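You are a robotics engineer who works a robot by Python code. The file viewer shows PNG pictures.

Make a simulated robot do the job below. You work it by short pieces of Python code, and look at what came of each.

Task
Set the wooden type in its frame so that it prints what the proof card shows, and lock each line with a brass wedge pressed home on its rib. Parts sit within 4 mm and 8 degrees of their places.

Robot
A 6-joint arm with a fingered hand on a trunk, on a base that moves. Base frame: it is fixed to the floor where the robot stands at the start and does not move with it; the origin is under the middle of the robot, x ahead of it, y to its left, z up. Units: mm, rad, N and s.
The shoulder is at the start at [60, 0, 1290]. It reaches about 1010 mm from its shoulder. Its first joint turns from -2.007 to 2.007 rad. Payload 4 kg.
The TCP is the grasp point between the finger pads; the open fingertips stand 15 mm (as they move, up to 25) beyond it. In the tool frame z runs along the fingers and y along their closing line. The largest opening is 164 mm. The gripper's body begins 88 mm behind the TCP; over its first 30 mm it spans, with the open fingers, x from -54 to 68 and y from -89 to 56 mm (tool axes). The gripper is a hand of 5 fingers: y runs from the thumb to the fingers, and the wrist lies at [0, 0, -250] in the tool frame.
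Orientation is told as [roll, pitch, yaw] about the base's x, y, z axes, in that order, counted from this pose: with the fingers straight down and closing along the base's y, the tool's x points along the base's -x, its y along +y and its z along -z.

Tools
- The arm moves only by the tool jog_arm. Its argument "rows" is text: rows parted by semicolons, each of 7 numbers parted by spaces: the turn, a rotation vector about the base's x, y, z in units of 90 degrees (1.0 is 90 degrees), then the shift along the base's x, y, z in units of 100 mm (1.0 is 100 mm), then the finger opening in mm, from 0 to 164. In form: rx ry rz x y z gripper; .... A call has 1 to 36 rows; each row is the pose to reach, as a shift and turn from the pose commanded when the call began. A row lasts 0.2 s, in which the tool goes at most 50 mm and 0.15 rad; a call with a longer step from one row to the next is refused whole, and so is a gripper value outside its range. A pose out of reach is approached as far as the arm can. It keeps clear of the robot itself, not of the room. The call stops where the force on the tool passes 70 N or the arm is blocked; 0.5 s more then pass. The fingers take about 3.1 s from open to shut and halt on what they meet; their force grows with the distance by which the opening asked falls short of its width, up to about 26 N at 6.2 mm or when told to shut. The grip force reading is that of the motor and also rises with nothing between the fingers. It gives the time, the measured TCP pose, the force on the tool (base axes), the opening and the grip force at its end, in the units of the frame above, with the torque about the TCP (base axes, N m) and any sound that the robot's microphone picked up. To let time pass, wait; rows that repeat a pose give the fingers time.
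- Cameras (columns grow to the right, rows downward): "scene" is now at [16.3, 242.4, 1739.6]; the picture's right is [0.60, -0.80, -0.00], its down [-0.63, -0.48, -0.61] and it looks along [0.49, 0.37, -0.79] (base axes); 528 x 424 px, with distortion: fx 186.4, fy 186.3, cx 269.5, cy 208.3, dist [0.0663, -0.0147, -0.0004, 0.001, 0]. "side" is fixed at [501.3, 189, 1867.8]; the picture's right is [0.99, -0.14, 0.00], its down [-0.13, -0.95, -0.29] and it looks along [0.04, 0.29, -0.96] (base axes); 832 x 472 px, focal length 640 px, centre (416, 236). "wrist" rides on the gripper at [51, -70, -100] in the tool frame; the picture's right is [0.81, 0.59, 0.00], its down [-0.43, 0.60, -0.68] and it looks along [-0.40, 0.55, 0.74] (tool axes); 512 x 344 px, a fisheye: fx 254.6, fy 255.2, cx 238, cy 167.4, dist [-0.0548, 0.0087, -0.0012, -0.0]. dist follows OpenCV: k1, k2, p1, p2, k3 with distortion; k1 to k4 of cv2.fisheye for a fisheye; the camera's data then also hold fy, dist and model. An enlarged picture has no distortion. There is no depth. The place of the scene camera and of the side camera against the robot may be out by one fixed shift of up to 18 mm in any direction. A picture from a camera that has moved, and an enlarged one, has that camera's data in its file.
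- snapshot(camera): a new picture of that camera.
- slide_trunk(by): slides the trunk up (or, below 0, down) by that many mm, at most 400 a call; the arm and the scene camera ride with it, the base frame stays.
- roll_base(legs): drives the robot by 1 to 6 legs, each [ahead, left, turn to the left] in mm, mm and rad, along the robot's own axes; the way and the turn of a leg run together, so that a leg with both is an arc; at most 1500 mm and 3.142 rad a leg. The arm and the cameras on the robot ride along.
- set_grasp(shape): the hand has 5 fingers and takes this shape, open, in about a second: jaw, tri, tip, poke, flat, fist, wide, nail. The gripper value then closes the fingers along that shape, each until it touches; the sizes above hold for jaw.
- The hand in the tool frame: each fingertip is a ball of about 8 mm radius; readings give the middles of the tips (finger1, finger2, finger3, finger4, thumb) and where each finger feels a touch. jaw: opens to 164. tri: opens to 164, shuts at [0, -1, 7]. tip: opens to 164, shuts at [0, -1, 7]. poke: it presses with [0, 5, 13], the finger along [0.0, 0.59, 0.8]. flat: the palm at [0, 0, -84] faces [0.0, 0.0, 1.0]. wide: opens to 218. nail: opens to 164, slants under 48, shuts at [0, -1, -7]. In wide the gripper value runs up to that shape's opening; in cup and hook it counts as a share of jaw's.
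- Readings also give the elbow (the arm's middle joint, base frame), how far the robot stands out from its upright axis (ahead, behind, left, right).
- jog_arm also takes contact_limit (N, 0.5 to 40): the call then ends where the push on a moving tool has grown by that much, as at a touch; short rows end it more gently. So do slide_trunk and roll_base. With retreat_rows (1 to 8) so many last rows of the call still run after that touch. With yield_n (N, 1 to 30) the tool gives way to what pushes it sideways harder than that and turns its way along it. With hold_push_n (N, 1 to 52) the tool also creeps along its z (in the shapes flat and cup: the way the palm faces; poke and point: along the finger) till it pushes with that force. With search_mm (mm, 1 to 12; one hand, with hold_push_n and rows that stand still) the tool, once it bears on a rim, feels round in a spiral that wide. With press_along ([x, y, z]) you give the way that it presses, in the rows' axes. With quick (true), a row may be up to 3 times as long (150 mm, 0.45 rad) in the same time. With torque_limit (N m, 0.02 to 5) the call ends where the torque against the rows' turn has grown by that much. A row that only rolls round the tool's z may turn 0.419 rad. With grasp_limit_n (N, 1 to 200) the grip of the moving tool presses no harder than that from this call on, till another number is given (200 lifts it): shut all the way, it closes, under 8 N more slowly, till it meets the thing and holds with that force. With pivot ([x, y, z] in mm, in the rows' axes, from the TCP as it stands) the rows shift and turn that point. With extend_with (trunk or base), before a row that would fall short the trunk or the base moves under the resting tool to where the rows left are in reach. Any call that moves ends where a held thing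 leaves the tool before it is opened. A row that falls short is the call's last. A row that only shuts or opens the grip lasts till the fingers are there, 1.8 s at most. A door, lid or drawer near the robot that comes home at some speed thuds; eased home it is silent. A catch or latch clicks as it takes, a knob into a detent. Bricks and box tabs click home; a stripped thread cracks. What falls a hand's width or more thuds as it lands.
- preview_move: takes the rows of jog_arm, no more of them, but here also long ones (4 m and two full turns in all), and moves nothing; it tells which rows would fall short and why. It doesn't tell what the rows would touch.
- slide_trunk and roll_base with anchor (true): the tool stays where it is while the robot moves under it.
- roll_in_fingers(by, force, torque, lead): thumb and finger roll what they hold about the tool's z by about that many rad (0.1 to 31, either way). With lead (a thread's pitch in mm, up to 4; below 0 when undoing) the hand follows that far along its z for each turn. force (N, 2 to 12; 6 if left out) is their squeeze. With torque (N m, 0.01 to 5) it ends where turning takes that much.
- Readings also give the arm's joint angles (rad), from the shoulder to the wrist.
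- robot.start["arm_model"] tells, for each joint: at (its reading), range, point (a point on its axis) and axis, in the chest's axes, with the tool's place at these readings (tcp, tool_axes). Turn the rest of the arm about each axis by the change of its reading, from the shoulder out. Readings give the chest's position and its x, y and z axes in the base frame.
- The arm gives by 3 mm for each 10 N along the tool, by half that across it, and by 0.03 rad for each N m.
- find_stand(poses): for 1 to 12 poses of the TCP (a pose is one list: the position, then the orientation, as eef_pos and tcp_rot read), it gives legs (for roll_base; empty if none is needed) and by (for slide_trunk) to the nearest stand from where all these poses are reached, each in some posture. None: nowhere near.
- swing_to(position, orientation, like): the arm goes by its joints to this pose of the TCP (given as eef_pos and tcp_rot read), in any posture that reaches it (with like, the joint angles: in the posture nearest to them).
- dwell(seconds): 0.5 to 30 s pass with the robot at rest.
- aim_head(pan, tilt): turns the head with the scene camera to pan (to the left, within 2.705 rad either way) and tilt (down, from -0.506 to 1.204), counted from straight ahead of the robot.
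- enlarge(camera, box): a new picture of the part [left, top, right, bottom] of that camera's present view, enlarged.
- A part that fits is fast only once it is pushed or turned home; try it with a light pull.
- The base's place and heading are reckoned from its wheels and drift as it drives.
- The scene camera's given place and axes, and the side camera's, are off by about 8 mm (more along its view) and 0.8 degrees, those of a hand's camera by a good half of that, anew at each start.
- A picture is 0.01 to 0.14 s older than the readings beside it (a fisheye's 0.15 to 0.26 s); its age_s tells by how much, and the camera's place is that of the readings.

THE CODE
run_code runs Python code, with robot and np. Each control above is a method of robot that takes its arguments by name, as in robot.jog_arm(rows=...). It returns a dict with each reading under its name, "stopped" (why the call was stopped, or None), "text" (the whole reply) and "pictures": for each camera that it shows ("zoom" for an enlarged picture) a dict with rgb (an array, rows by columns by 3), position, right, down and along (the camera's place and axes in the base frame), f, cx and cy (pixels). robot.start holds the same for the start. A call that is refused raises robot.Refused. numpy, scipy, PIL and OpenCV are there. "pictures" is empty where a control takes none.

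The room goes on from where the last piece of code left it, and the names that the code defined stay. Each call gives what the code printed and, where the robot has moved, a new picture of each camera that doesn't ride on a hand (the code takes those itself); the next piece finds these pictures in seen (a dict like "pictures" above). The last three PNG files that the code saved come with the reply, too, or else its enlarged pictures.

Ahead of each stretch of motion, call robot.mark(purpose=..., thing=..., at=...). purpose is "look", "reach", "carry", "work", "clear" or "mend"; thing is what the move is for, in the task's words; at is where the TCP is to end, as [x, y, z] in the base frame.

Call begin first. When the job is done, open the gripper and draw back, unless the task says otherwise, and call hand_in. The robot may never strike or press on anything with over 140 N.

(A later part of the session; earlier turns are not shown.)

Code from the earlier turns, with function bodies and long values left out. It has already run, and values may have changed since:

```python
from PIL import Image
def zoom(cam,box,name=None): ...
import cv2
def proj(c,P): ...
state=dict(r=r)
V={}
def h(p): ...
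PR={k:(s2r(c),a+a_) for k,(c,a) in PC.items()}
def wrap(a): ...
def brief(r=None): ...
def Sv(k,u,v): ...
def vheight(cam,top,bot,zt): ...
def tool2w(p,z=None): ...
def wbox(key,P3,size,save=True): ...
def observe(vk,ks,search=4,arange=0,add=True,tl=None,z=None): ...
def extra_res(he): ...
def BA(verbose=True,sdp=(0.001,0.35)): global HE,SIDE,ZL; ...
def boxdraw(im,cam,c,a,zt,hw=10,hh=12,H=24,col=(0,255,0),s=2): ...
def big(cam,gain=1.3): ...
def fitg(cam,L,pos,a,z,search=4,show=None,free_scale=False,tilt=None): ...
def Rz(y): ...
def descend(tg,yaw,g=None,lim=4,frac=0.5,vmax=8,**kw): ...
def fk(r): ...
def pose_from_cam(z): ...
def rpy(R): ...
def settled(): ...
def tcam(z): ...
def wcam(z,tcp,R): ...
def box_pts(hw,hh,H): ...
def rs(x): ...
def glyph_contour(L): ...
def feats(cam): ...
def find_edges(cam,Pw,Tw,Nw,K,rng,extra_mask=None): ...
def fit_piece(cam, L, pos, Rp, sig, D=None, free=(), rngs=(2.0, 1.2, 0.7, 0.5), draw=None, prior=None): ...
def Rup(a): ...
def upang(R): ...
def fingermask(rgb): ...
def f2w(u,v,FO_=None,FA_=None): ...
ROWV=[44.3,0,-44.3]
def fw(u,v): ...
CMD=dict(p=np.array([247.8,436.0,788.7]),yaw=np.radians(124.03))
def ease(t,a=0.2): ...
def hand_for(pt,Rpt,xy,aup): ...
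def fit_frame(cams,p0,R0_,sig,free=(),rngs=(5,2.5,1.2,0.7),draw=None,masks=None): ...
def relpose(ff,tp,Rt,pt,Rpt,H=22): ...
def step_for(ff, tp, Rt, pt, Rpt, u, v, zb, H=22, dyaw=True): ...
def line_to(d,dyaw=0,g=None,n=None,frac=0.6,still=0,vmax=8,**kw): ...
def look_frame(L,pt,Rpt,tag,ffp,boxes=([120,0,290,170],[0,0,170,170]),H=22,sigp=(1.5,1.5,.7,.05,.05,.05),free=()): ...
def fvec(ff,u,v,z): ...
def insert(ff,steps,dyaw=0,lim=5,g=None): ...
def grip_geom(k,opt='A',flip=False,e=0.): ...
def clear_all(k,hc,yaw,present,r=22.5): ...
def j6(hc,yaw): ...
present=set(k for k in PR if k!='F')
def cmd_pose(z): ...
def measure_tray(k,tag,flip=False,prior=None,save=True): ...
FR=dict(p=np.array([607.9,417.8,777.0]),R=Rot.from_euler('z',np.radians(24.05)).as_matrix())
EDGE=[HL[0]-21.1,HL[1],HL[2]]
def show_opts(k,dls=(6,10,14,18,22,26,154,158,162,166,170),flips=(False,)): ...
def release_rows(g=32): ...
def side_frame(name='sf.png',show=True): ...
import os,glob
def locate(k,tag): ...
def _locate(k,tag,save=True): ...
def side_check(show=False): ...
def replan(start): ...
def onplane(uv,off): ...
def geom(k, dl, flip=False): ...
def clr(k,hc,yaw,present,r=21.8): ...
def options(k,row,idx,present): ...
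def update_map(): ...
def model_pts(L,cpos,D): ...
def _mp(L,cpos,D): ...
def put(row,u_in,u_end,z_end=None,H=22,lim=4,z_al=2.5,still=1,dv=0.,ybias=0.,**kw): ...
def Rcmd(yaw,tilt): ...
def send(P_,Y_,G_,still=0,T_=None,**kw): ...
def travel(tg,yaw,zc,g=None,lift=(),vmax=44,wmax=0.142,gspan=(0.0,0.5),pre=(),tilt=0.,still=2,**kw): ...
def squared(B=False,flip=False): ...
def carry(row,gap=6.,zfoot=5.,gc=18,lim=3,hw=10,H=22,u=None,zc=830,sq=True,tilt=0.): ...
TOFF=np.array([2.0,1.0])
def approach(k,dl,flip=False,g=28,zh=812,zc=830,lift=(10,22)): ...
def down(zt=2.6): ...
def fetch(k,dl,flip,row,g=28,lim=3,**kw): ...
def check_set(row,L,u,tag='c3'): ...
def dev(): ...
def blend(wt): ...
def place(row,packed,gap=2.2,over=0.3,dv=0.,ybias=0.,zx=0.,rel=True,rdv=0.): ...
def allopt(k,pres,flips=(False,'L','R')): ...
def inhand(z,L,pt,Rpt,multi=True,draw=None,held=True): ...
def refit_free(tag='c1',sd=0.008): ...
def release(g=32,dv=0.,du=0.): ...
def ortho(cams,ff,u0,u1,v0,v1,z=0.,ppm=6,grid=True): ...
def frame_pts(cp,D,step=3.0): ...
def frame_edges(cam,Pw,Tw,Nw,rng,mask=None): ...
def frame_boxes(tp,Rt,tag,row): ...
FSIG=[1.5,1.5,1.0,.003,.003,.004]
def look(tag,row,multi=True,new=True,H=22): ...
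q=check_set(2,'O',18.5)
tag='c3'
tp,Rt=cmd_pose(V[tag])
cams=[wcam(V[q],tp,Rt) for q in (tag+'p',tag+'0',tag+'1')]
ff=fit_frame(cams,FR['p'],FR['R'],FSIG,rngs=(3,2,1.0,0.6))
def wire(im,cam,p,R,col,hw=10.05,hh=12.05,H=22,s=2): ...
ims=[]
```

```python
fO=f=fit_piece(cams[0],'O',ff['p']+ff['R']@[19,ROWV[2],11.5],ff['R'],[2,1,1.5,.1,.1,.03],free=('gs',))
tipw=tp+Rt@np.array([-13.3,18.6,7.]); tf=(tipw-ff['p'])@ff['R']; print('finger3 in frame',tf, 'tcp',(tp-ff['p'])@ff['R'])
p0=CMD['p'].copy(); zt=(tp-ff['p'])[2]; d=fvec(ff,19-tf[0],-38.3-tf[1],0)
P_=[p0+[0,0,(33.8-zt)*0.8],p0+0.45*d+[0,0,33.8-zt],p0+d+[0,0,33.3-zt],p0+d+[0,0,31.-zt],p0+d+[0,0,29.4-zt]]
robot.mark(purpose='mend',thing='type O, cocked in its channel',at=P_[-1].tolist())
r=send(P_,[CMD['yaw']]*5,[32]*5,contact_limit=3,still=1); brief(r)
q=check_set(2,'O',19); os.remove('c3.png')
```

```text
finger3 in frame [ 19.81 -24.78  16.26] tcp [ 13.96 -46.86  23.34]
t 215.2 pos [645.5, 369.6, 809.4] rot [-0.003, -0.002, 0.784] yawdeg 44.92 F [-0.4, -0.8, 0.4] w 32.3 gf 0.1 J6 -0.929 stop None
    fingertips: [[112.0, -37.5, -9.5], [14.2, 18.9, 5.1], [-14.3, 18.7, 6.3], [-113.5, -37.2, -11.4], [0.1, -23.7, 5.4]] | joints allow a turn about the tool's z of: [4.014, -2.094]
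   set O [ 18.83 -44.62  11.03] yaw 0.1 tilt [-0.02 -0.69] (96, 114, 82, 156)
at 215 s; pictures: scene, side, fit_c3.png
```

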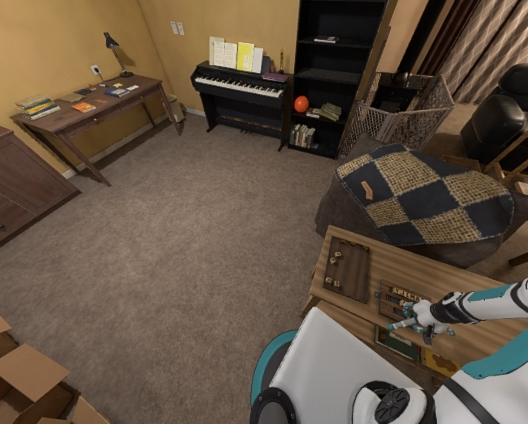

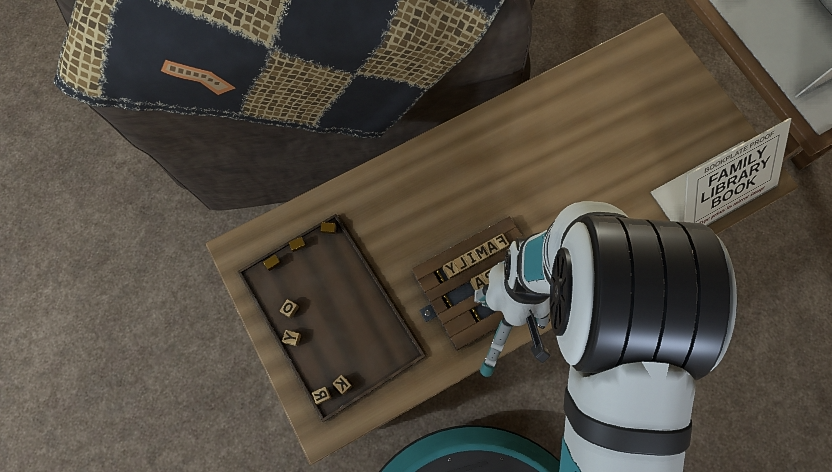

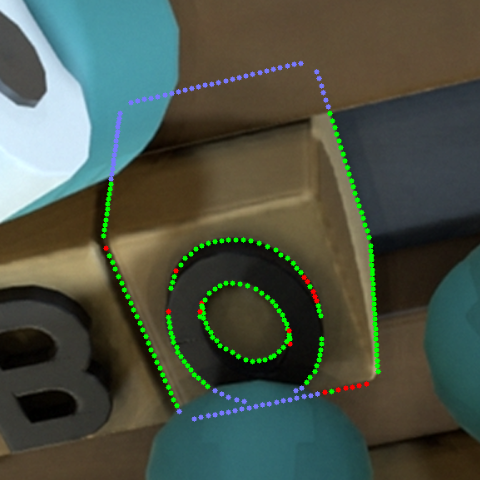

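```python
def release(g=32.5,dv=0.,du=0.,g1=29):
    robot.mark(purpose='clear',thing=state.get('held','type'),at=(CMD['p']+[0,0,30]).tolist())
    p0=CMD['p'].copy(); p=p0+fvec(FR,du,dv,0.); r=send([p0,(p+p0)/2+[0,0,2],p+[0,0,6]],[CMD['yaw']]*3,[g1,g,g],grasp_limit_n=200); brief(r)
    tc=[t for t in (r.get('touch') or []) if t is not None and np.hypot(t[0],t[1])<24]
    ok=r['width']>g-3 and not tc; print('   free:',ok); return ok
EDGE[2]=8.7
ok=fetch('O1',21,True,2,gap=5.); print(ok, dev())
```

```text
rows 20 turn 120 J6 -2.29
t 220.1 pos [274.4, 392.9, 811.3] rot [0.0, -0.002, 2.884] yawdeg 165.24 F [0.1, -0.1, 0.4] w 28.7 gf 0.1 J6 -2.306 stop None
    mean force: [-0.19, 0.15, -0.07] | fingertips: [[112.9, -36.7, -10.9], [13.0, 18.1, 7.6], [-13.3, 17.3, 6.0], [-113.5, -37.2, -11.4], [0.2, -22.5, 6.1]] | joints allow a turn about the tool's z of: [5.236, -0.698]
     O1 [ 1.5   0.51 -2.31] da 0.2 0.60
     Y1 [ 2.19  0.54 -0.55] da -0.3 0.37
   map [274.54 399.59 784.97] own [274.61 399.63 784.97]
   offset [ 2.31  1.07 -0.83]
t 221.8 pos [278.4, 395.5, 788.0] rot [0.0, -0.002, 2.884] yawdeg 165.24 F [-0.3, -1.0, 1.0] w 28.7 gf 0.0 J6 -2.313 stop None
    fingertips: [[112.9, -36.7, -10.9], [13.0, 18.1, 7.6], [-12.7, 18.2, 5.4], [-113.5, -37.2, -11.4], [0.2, -22.5, 6.1]] | joints allow a turn about the tool's z of: [5.236, -0.698]
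   O1 at [273.49 399.32 785.87] d [-1.08 -0.29] da 0.4 (88, 114, 81, 156)
   in tool [-6.32 -1.13  1.71]
rows 23 turn -122 J6 -0.86
t 227.7 pos [617.3, 370.6, 809.1] rot [-0.006, -0.004, 0.752] yawdeg 43.09 F [0.0, 0.1, 0.6] w 22.7 gf 3.1 J6 -0.819 stop None
    mean force: [0.05, -0.1, -0.1] | fingertips: [[107.1, -34.7, -5.8], [9.7, 12.3, 5.8], [-11.2, 16.1, 7.0], [-102.2, -33.3, -2.7], [0.1, -19.0, 6.0]] | touch: [-, -, [-8.5, 10.8, 6.0], -, [-2.1, -13.0, 6.9]] | joints allow a turn about the tool's z of: [3.84, -2.094]
   frame [611.23 420.99 777.62] 24.23 142 37 sd [0.16 0.22 0.35]
   in hand [-5.6  -1.31  1.25] (106, 114, 69, 156) | top [ -6.28 -45.98  28.27] foot [ -6.31 -46.11   6.27] yaw -1.29 tilt [0.06 0.33]
   touch [[-1.4, 12.4, -4.7], [0.8, -12.2, -5.7]]
True [-0.07  1.69 -0.67]
at 228 s; pictures: scene, side, sf.png, fit_c1.png
```

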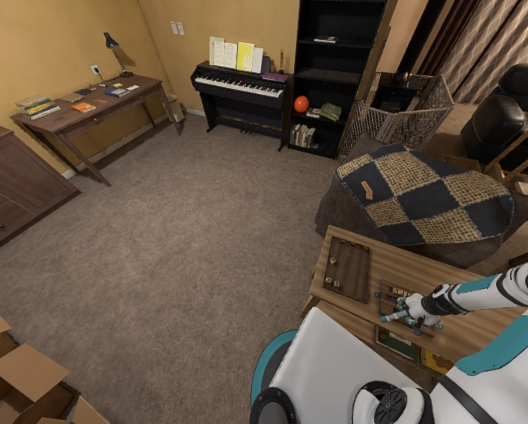

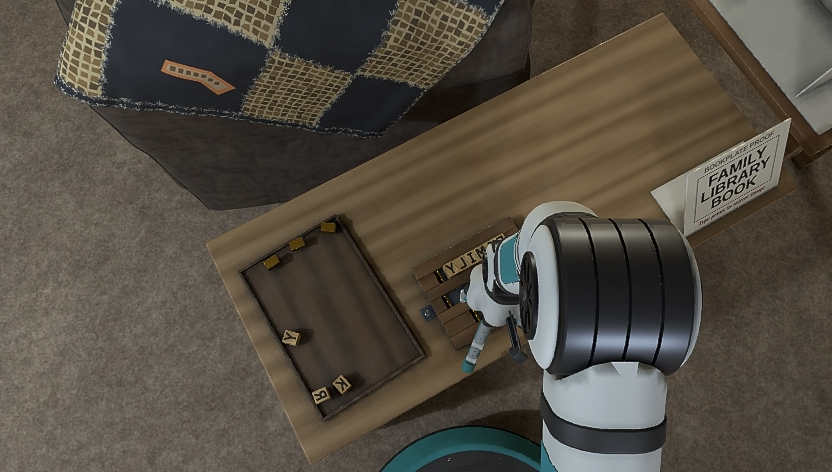

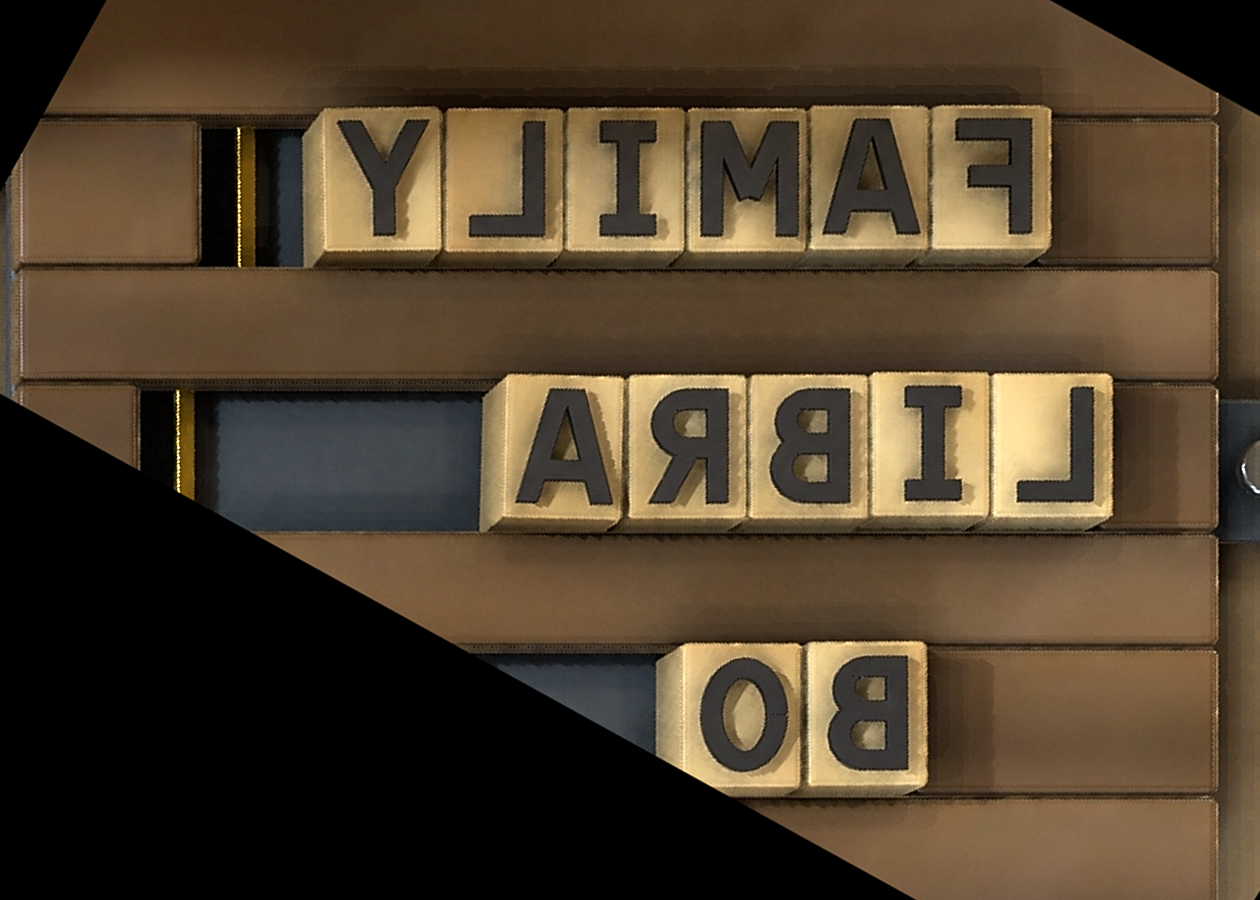

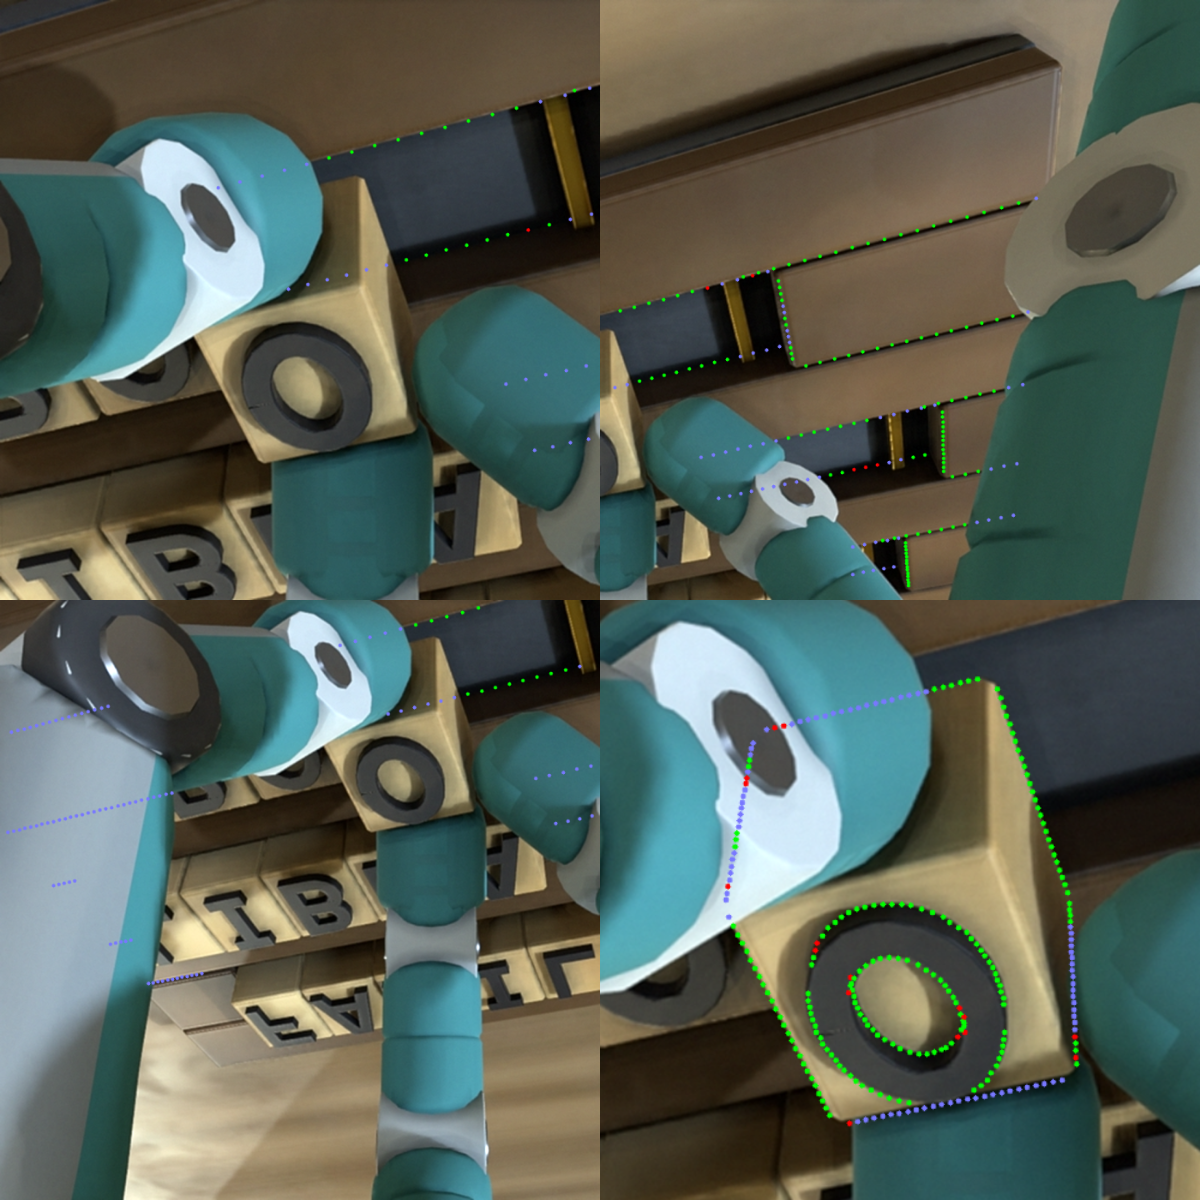

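```python
ok=place(2,-0.6,rdv=-1.0,dv=0.1,over=0.2); print(ok,EDGE,FR['p'])
if ok: q=check_set(2,'O',-1); os.remove('c3.png'); os.remove('fit_c1.png')
```

```text
deviation [-0.07  1.69 -0.67]
t 228.7 pos [620.0, 373.3, 804.5] rot [-0.006, -0.004, 0.772] yawdeg 44.23 F [-0.4, 0.3, -1.1] w 20.9 gf 3.6 J6 -0.841 stop None
    mean force: [-0.06, 0.0, -0.12] | fingertips: [[107.1, -34.7, -5.8], [9.7, 12.3, 5.8], [-10.0, 14.8, 6.9], [-102.2, -33.3, -2.7], [-0.4, -20.0, 7.2]] | touch: [-, -, [-8.1, 9.3, 7.6], -, [-2.0, -14.0, 7.3]] | joints allow a turn about the tool's z of: [3.84, -2.094]
   frame [611.18 419.39 778.46] 24.36 139 35 sd [0.18 0.23 0.36]
   in hand [-4.97 -2.19  1.62] (99, 113, 60, 156) | top [ -3.48 -44.96  23.49] foot [ -3.55 -44.86   1.49] yaw 1.38 tilt [ 0.19 -0.26]
   touch [[-0.6, 11.8, -6.1], [1.0, -12.2, -5.6]]
   deviation [-0.77  0.25  0.16]
t 230.3 pos [620.7, 376.7, 796.3] rot [-0.003, -0.002, 0.751] yawdeg 43.03 F [0.1, 0.2, -0.3] w 22.1 gf 2.7 J6 -0.843 stop None
    fingertips: [[107.1, -34.7, -5.8], [9.7, 12.3, 5.8], [-10.8, 15.5, 7.4], [-102.2, -33.3, -2.7], [-0.4, -20.0, 7.2]] | touch: [-, -, [-8.7, 10.1, 7.4], -, [-2.2, -13.9, 6.5]] | joints allow a turn about the tool's z of: [3.84, -2.094]
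   force in frame axes [ 0.17  0.14 -0.3 ] torque [-0.01, 0.0, -0.01]
   frame [612.19 419.57 778.97] 24.24 108 15 sd [0.21 0.25 0.38]
   in hand [-5.29 -1.86  1.33] (105, 113, 62, 156) | top [ -0.9  -43.64  16.4 ] foot [ -1.21 -43.65  -5.6 ] yaw 0.02 tilt [0.82 0.  ]
   touch [[-0.5, 12.4, -6.1], [1.0, -12.4, -5.1]]
   deviation [0.23 0.01 0.67]
   in channel: True
t 232.2 pos [620.7, 375.3, 802.4] rot [-0.003, -0.004, 0.751] yawdeg 43.03 F [-0.6, -1.1, 0.0] w 31.3 gf 0.1 J6 -0.843 stop None
    fingertips: [[107.1, -34.7, -5.8], [12.3, 17.7, 6.4], [-14.7, 21.6, 6.6], [-103.7, -33.7, -2.7], [-0.4, -23.9, 7.1]] | joints allow a turn about the tool's z of: [3.84, -2.094]
   free: True
True [np.float64(-50.52612926379536), -20.9, np.float64(-11.313303787985289)] [612.05 419.51 778.53]
   set O [ -1.21 -45.07  11.34] yaw 1.4 tilt [-0.21  0.66] (102, 114, 98, 156)
at 232 s; pictures: scene, side, fit_c2.png, fit_c3.png
```

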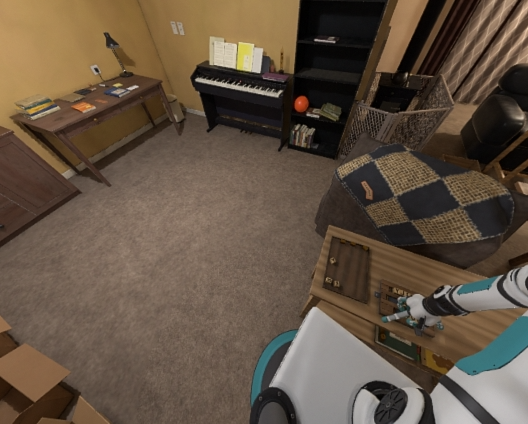

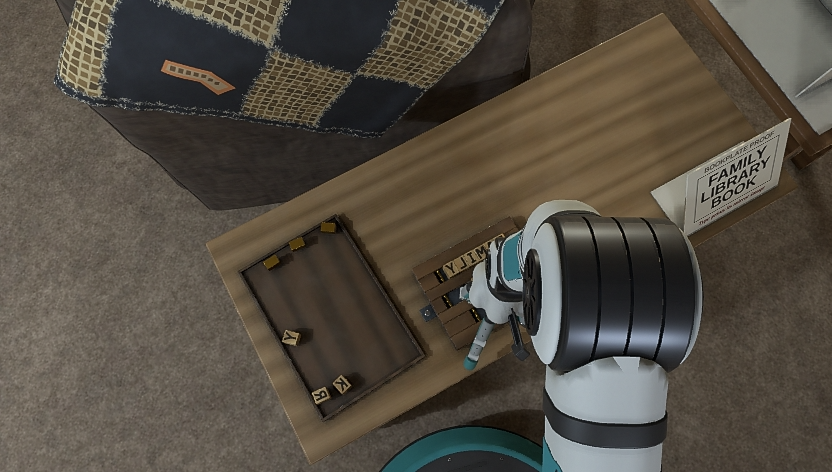

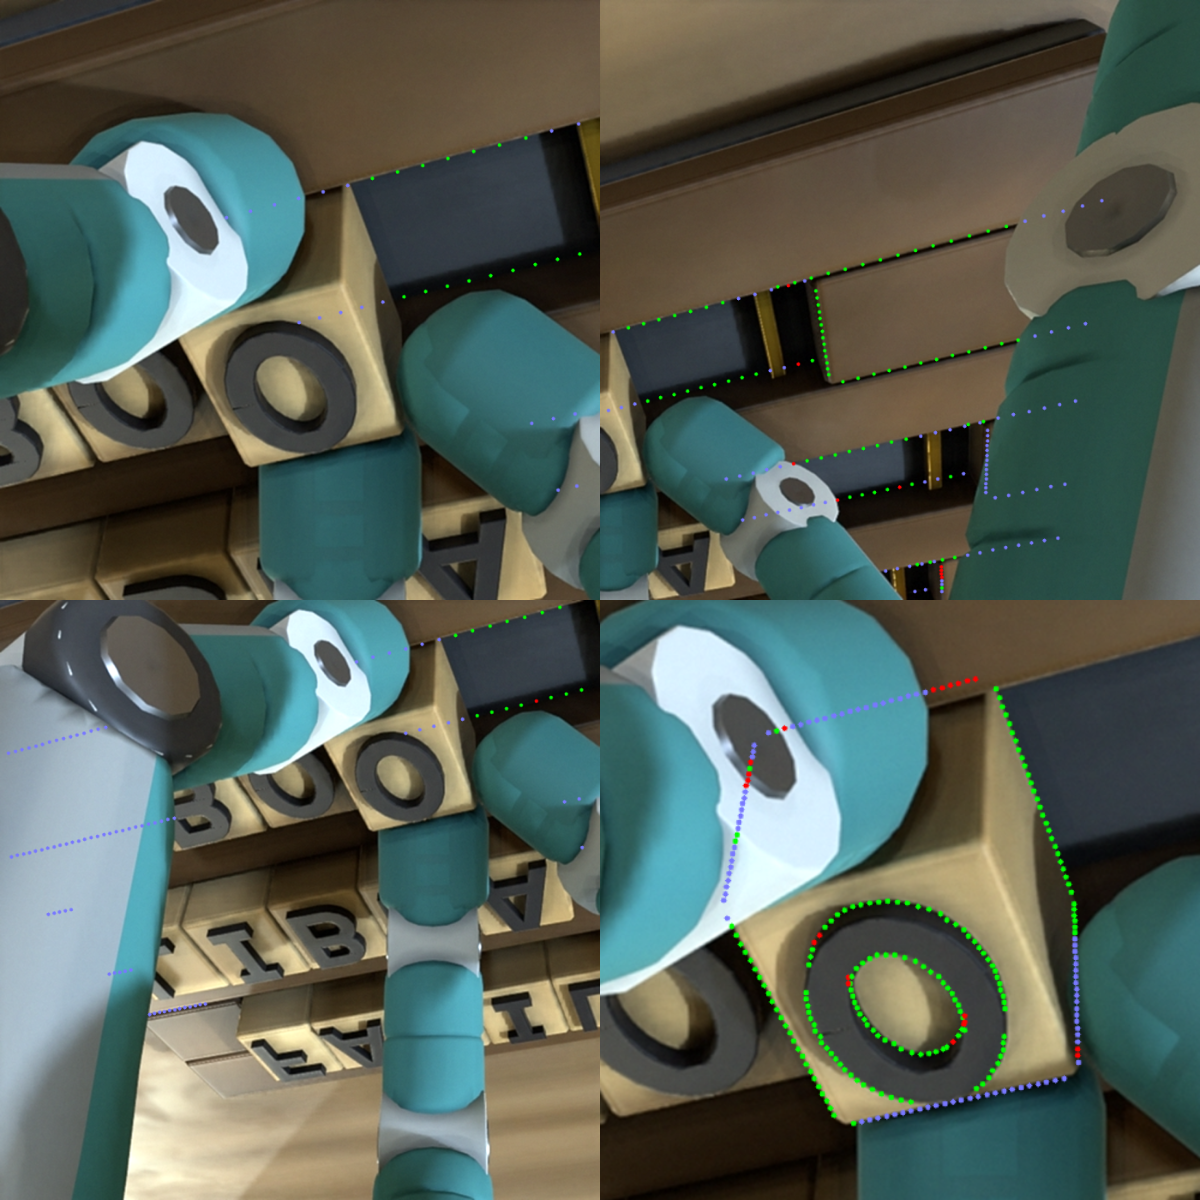

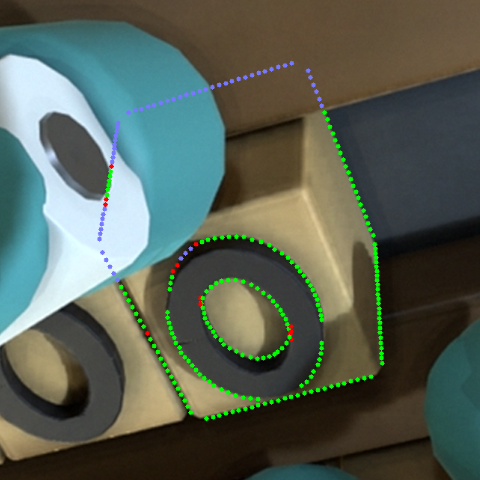

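```python
print(update_map())
def fclr(hc,yaw,zt,r,j,ang=54):
    c,a=PR[j]; ex=np.array([np.sin(a),-np.cos(a)]); ey=np.array([np.cos(a),np.sin(a)]); dv=np.array([np.cos(yaw+np.radians(ang)),np.sin(yaw+np.radians(ang))]); m=99
    for s in np.arange(0,16,0.5):
        p=hc+dv*(r+s)-c; z=zt-6.8+s
        for hw,hh,top in ((10.05,12.05,0),(7.5,9.7,2.5)):
            m=min(m,np.linalg.norm([max(abs(p@ex)-hw,0),max(abs(p@ey)-hh,0),max(z-top,0)])-np.interp(s,[0,3],[7.,8.5]))
    return m
c,a=PR['R2']; ex=np.array([np.sin(a),-np.cos(a)]); ey=np.array([np.cos(a),np.sin(a)])
for dl in (5,8,11,14,20):
    for ox,oy,zt in ((0,0,2.6),(1,-1.3,3.6),(2,-1.3,3.6)):
        hc,yaw=geom('R2',dl); hc=hc+ox*ex+oy*ey
        print(dl,ox,oy,zt,'K f3 %.1f f2 %.1f | R2: f3 %.1f f2 %.1f th %.1f'%(fclr(hc,yaw,zt,21.8,'K'),fclr(hc,yaw,zt,21.8,'K',126),fclr(hc,yaw,zt,21.8,'R2'),fclr(hc,yaw,zt,21.8,'R2',126),fclr(hc,yaw,zt,21.8,'R2',-90)), 'f3 lateral %.1f'%((hc-c)@ex+20*np.cos(np.radians(54+dl))))
z=zoom('side',[290,360,380,425],'t.png')
```

```text
tray check, off: {'W1': ([-0.3, 0.9], np.float64(0.0), 0.68), 'W2': ([-0.5, 0.9], np.float64(-1.3), 0.72), 'W3': ([-0.7, 0.5], np.float64(-0.5), 0.63)}
{}
5 0 0 2.6 K f3 -2.8 f2 3.6 | R2: f3 1.0 f2 3.8 th 1.3 f3 lateral 5.4
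5 1 -1.3 3.6 K f3 -0.9 f2 3.2 | R2: f3 -0.3 f2 2.3 th 2.6 f3 lateral 6.4
5 2 -1.3 3.6 K f3 -0.6 f2 2.4 | R2: f3 -0.3 f2 1.4 th 2.6 f3 lateral 7.4
8 0 0 2.6 K f3 -3.5 f2 5.1 | R2: f3 1.3 f2 4.2 th 1.5 f3 lateral 4.4
8 1 -1.3 3.6 K f3 -1.6 f2 4.8 | R2: f3 -0.0 f2 2.7 th 2.8 f3 lateral 5.4
8 2 -1.3 3.6 K f3 -1.4 f2 4.0 | R2: f3 -0.0 f2 1.8 th 2.8 f3 lateral 6.4
11 0 0 2.6 K f3 -4.2 f2 6.6 | R2: f3 1.4 f2 4.7 th 1.6 f3 lateral 3.3
11 1 -1.3 3.6 K f3 -2.3 f2 6.4 | R2: f3 0.1 f2 3.3 th 2.9 f3 lateral 4.3
11 2 -1.3 3.6 K f3 -2.1 f2 5.6 | R2: f3 0.1 f2 2.4 th 2.9 f3 lateral 5.3
14 0 0 2.6 K f3 -4.8 f2 8.1 | R2: f3 1.6 f2 5.3 th 1.7 f3 lateral 2.1
14 1 -1.3 3.6 K f3 -2.9 f2 8.0 | R2: f3 0.3 f2 4.1 th 3.0 f3 lateral 3.1
14 2 -1.3 3.6 K f3 -2.7 f2 7.2 | R2: f3 0.3 f2 3.1 th 3.0 f3 lateral 4.1
20 0 0 2.6 K f3 -5.8 f2 11.1 | R2: f3 1.7 f2 6.6 th 1.6 f3 lateral -0.1
20 1 -1.3 3.6 K f3 -4.0 f2 11.0 | R2: f3 0.4 f2 5.6 th 2.9 f3 lateral 0.9
20 2 -1.3 3.6 K f3 -3.7 f2 10.3 | R2: f3 0.4 f2 4.6 th 2.9 f3 lateral 1.9
at 232 s; pictures: t.png
```

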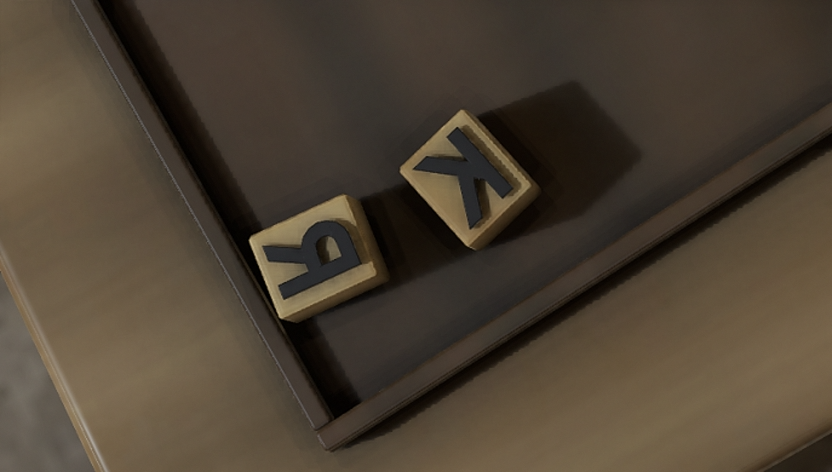

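```python
approach('R2',8,False,g=28,zh=810)
f=state['f']; k='R2'; mp=np.array([*(PR[k][0]+TOFF+[0.3,-0.6]),785.]); pe=(f['p']+mp)/2 if f['seen'] else mp
def goal(p,a,k,dl,flip,ox=0,oy=0):
    old=PR[k]; PR[k]=(p[:2],a); hc,yaw=geom(k,dl,flip); PR[k]=old
    return hc+ox*np.array([np.sin(a),-np.cos(a)])+oy*np.array([np.cos(a),np.sin(a)]),yaw
hc,yaw=goal(pe,upang(f['R']),k,8,False,1,-1.0)
if f['seen']:
    brief(line_to(np.array([*hc,pe[2]+11.5])-CMD['p'],wrap(yaw-CMD['yaw']),frac=0.5,contact_limit=3,still=2))
    f2=measure_tray(k,'g'+k,prior=(pe[:2],upang(f['R']))); tp,Rt=cmd_pose(V['g'+k]); print((f2['p']-tp)@Rt, pe, f2['p'])
    for n in ('hR2.png','fit_hR2.png'):
        if os.path.exists(n): os.remove(n)
```

```text
rows 18 turn -105 J6 1.77
t 236.4 pos [317.7, 251.5, 809.9] rot [0.003, -0.005, -1.082] yawdeg -61.99 F [0.6, -0.2, 0.0] w 29.1 gf 0.0 J6 1.775 stop None
    mean force: [0.05, -0.11, -0.58] | fingertips: [[112.6, -35.5, -11.4], [13.1, 17.4, 6.7], [-13.3, 18.3, 6.8], [-112.8, -36.5, -11.1], [-0.2, -21.6, 6.4]] | joints allow a turn about the tool's z of: [1.222, -4.712]
     R2 [3.8  2.06 0.64] da 0.3 0.72
     K [ 5.26  2.25 -0.51] da -0.2 0.43
   map [326.52 250.38 785.9 ] own [326.57 250.38 785.9 ]
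   offset [4.17 1.98 0.1 ]
t 237.6 pos [320.1, 251.6, 795.8] rot [0.001, -0.005, -1.082] yawdeg -61.99 F [0.1, 0.2, 0.3] w 29.1 gf 0.1 J6 1.768 stop None
    mean force: [0.27, 0.08, -0.8] | fingertips: [[112.6, -35.5, -11.4], [13.1, 17.4, 6.7], [-13.3, 18.3, 6.8], [-112.8, -36.5, -11.1], [-0.2, -21.6, 6.4]] | joints allow a turn about the tool's z of: [1.222, -4.712]
   R2 at [324.18 249.06 785.81] d [-0.41 -0.03] da -0.0 (83, 98, 108, 156)
[-3.78 -1.03 11.15] [324.59 249.09 785.45] [324.18 249.06 785.81]
at 238 s; pictures: scene, side, gR2.png, fit_gR2.png
```

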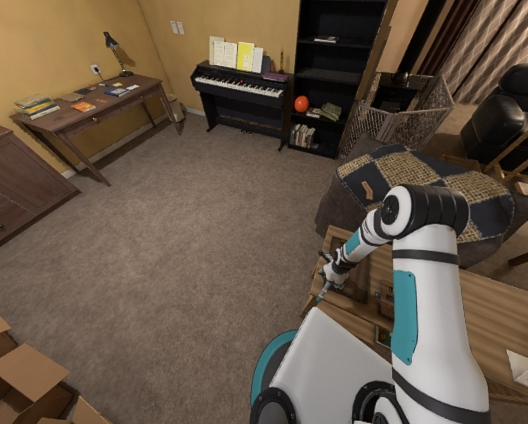

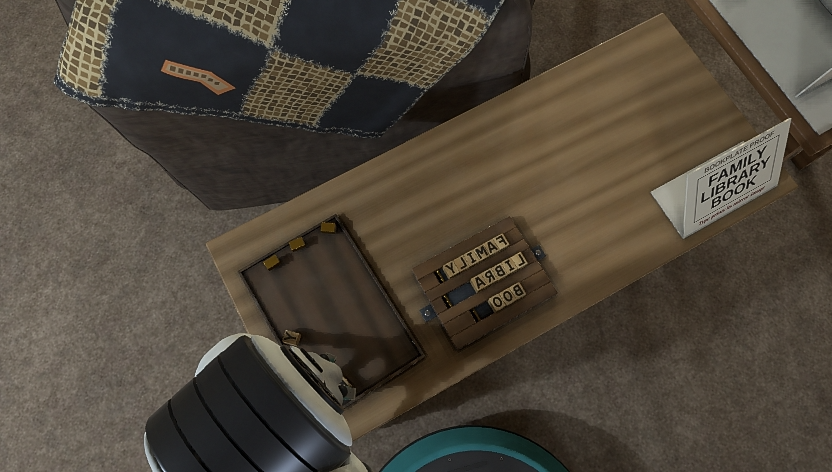

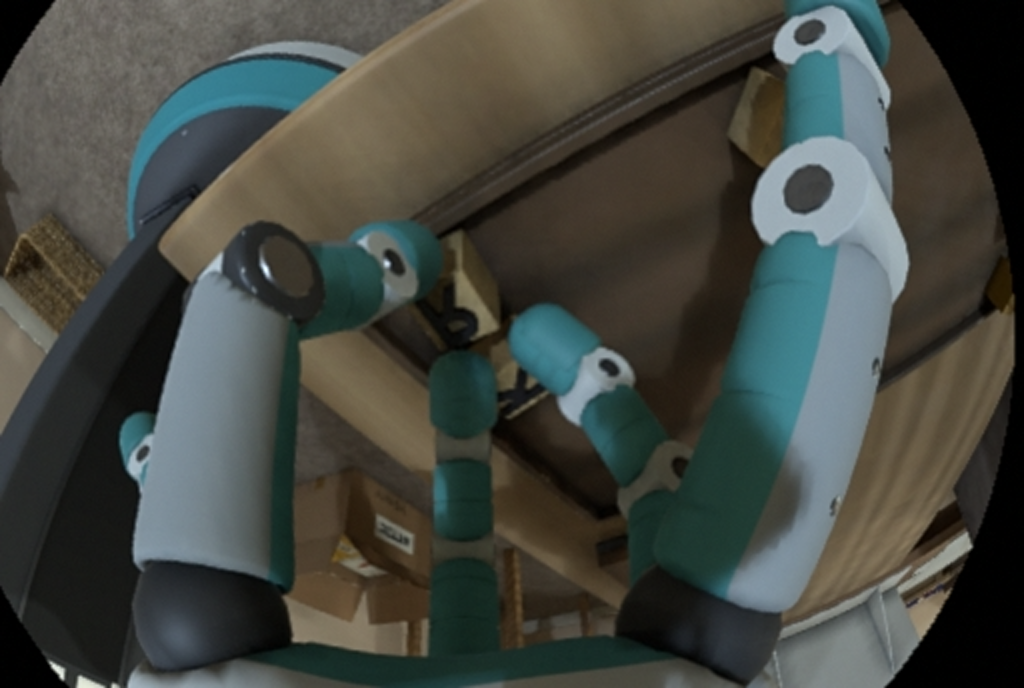

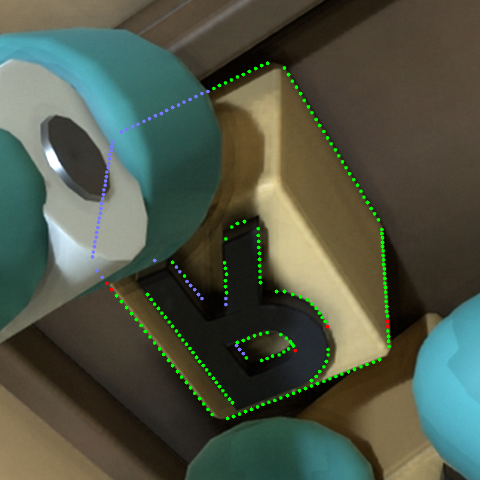

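```python
def squared(B=False,flip=False):
    d=state['pick'][1]; d=180-d if B else d; d=np.interp(d,[8,20,28],[15.5,20,25.7]); dl=np.radians(180-d if B else d)
    Rq=Rz(dl).T@Rup(np.pi/2-{'L':np.pi/2,'R':-np.pi/2}.get(flip,0)); return np.array([-5.4,-1.2,1.9])*([-1,1,1] if B else 1),Rq
hc,yaw=goal(f2['p'],upang(f2['R']),k,8,False,1,-1.1)
r=line_to(np.array([*hc,f2['p'][2]+3.0])-CMD['p'],0,frac=0.5,n=3,contact_limit=3,still=1); brief(r)
f3=measure_tray(k,'g'+k,prior=(f2['p'][:2],upang(f2['R']))); tp,Rt=cmd_pose(V['g'+k]); pt=(f3['p']-tp)@Rt; print(pt)
if pt[2]<4.6 and not r['stopped']:
    for n in ('gR2.png','fit_gR2.png'): os.remove(n)
    carry(1,gap=5.,lim=3,tilt=4); look('c1',1); os.remove('c1.png'); print(dev()); print(update_map())
```

```text
t 238.6 pos [318.7, 252.0, 788.5] rot [0.003, -0.005, -1.082] yawdeg -61.99 F [0.3, -0.3, 0.6] w 29.1 gf 0.0 J6 1.772 stop None
    fingertips: [[112.6, -35.5, -11.4], [13.1, 17.4, 6.7], [-13.3, 18.3, 6.8], [-112.8, -36.5, -11.1], [-0.2, -21.6, 6.4]] | joints allow a turn about the tool's z of: [1.222, -4.712]
   R2 at [324.74 248.66 785.57] d [ 0.56 -0.4 ] da -1.0 (85, 97, 97, 156)
[-4.59 -0.22  3.26]
rows 20 turn 102 J6 -0.68
t 243.6 pos [571.0, 401.5, 807.1] rot [-0.019, -0.065, 0.688] yawdeg 39.42 F [0.4, 0.1, -1.0] w 19.6 gf 3.0 J6 -0.372 stop None
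    mean force: [-0.38, 0.95, -0.09] | fingertips: [[101.9, -32.7, -1.7], [10.2, 12.6, 5.8], [-10.1, 15.5, 6.9], [-101.0, -32.9, -2.0], [0.5, -18.5, 7.6]] | touch: [-, [2.9, 11.2, 6.3], [-10.0, 10.1, 7.3], -, [-2.3, -13.3, 7.3]] | joints allow a turn about the tool's z of: [3.316, -2.618]
   frame [612.47 419.57 778.09] 24.14 256 70 sd [0.04 0.08 0.18]
   in hand [-5.17 -0.89  2.69] (78, 94, 62, 156) | top [-38.1    0.37  26.56] foot [-37.69   0.45   4.56] yaw -0.91 tilt [-1.08 -0.23]
   touch [[-10.9, 9.4, -4.2], [1.8, 11.9, -4.5], [0.9, -12.7, -4.6]]
[ 0.4  -0.11 -0.44]
tray check, off: {'K': ([2.3, 2.0], np.float64(5.1), np.float64(0.96)), 'W1': ([-0.3, 0.9], np.float64(-0.0), 0.72), 'W2': ([-0.5, 0.9], np.float64(-1.4), 0.73), 'W3': ([-0.7, 0.5], np.float64(-0.5), 0.65)}
{}
at 244 s; pictures: scene, side, fit_c1.png
```

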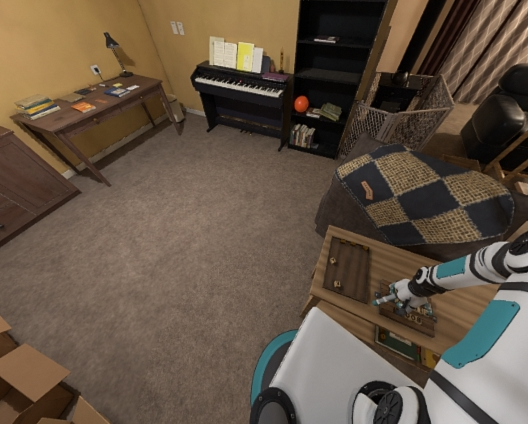

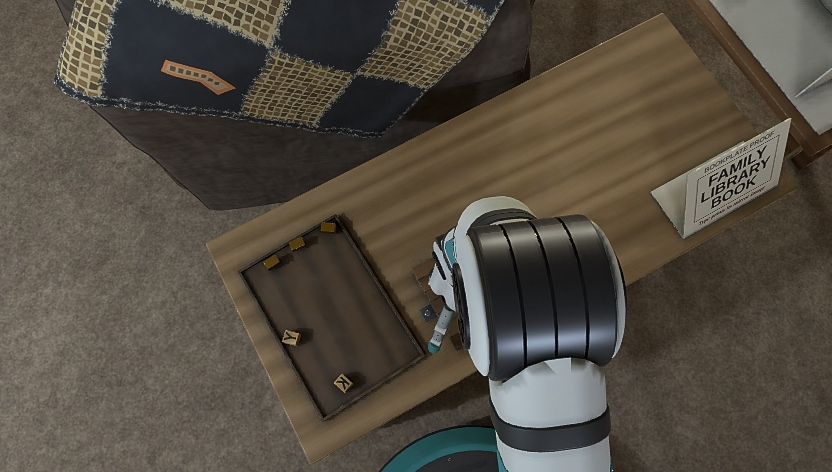

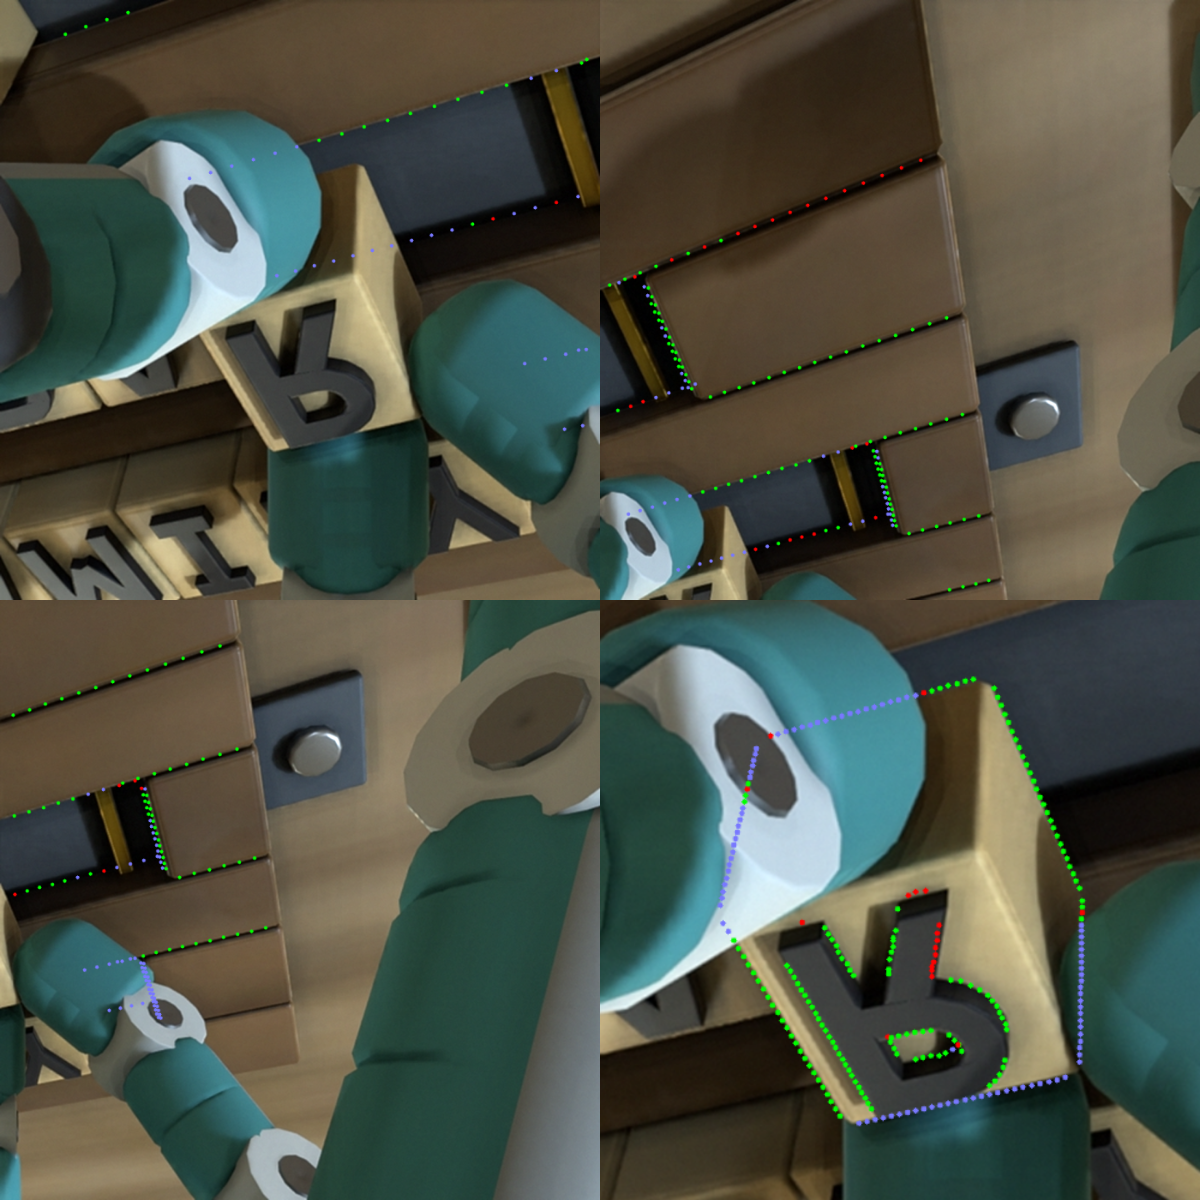

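```python
ok=place(1,-30.55,rdv=-1.0,dv=0.,zx=0.5,over=0.3); print(ok,EDGE,FR['p'])
if ok: q=check_set(1,'R',-31); os.remove('c3.png')
```

```text
deviation [ 0.4  -0.11 -0.44]
t 245.6 pos [577.6, 403.1, 795.0] rot [-0.021, -0.066, 0.703] yawdeg 40.28 F [-0.1, -0.4, -0.4] w 20.0 gf 2.4 J6 -0.393 stop None
    fingertips: [[101.9, -32.7, -1.7], [10.2, 12.6, 5.8], [-10.6, 15.9, 7.8], [-101.0, -32.9, -2.0], [0.8, -18.6, 6.4]] | touch: [-, [2.7, 11.2, 6.8], [-9.8, 11.2, 6.9], -, [-1.7, -12.5, 6.7]] | joints allow a turn about the tool's z of: [3.316, -2.618]
   force in frame axes [-0.25 -0.32 -0.4 ] torque [0.0, -0.01, 0.01]
   frame [612.1  419.67 778.2 ] 24.08 216 29 sd [0.06 0.09 0.18]
   in hand [-4.88 -0.54  2.02] (75, 95, 52, 156) | top [-30.67   0.02  16.48] foot [-30.67  -0.17  -5.52] yaw 0.84 tilt [0.  0.5]
   touch [[-10.1, 9.3, -5.4], [2.0, 12.6, -4.7], [0.4, -12.4, -4.7]]
   deviation [ 0.11  0.13 -0.33]
   in channel: True
t 247.4 pos [579.8, 402.1, 800.7] rot [-0.021, -0.066, 0.703] yawdeg 40.28 F [0.3, -0.6, -0.8] w 32.6 gf 0.1 J6 -0.398 stop None
    fingertips: [[112.0, -36.1, -9.1], [14.6, 19.7, 6.9], [-14.7, 20.4, 7.4], [-112.5, -36.3, -9.6], [-1.1, -23.4, 7.2]] | joints allow a turn about the tool's z of: [3.316, -2.618]
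   free: True
True [np.float64(-50.52612926379536), np.float64(-40.76907717788092), np.float64(-11.313303787985289)] [612.07 419.56 778.41]
   set R [-30.45   0.7    9.67] yaw -0.2 tilt [ 0.9 -1.5] (83, 97, 95, 156)
at 247 s; pictures: scene, side, fit_c2.png, fit_c3.png
```

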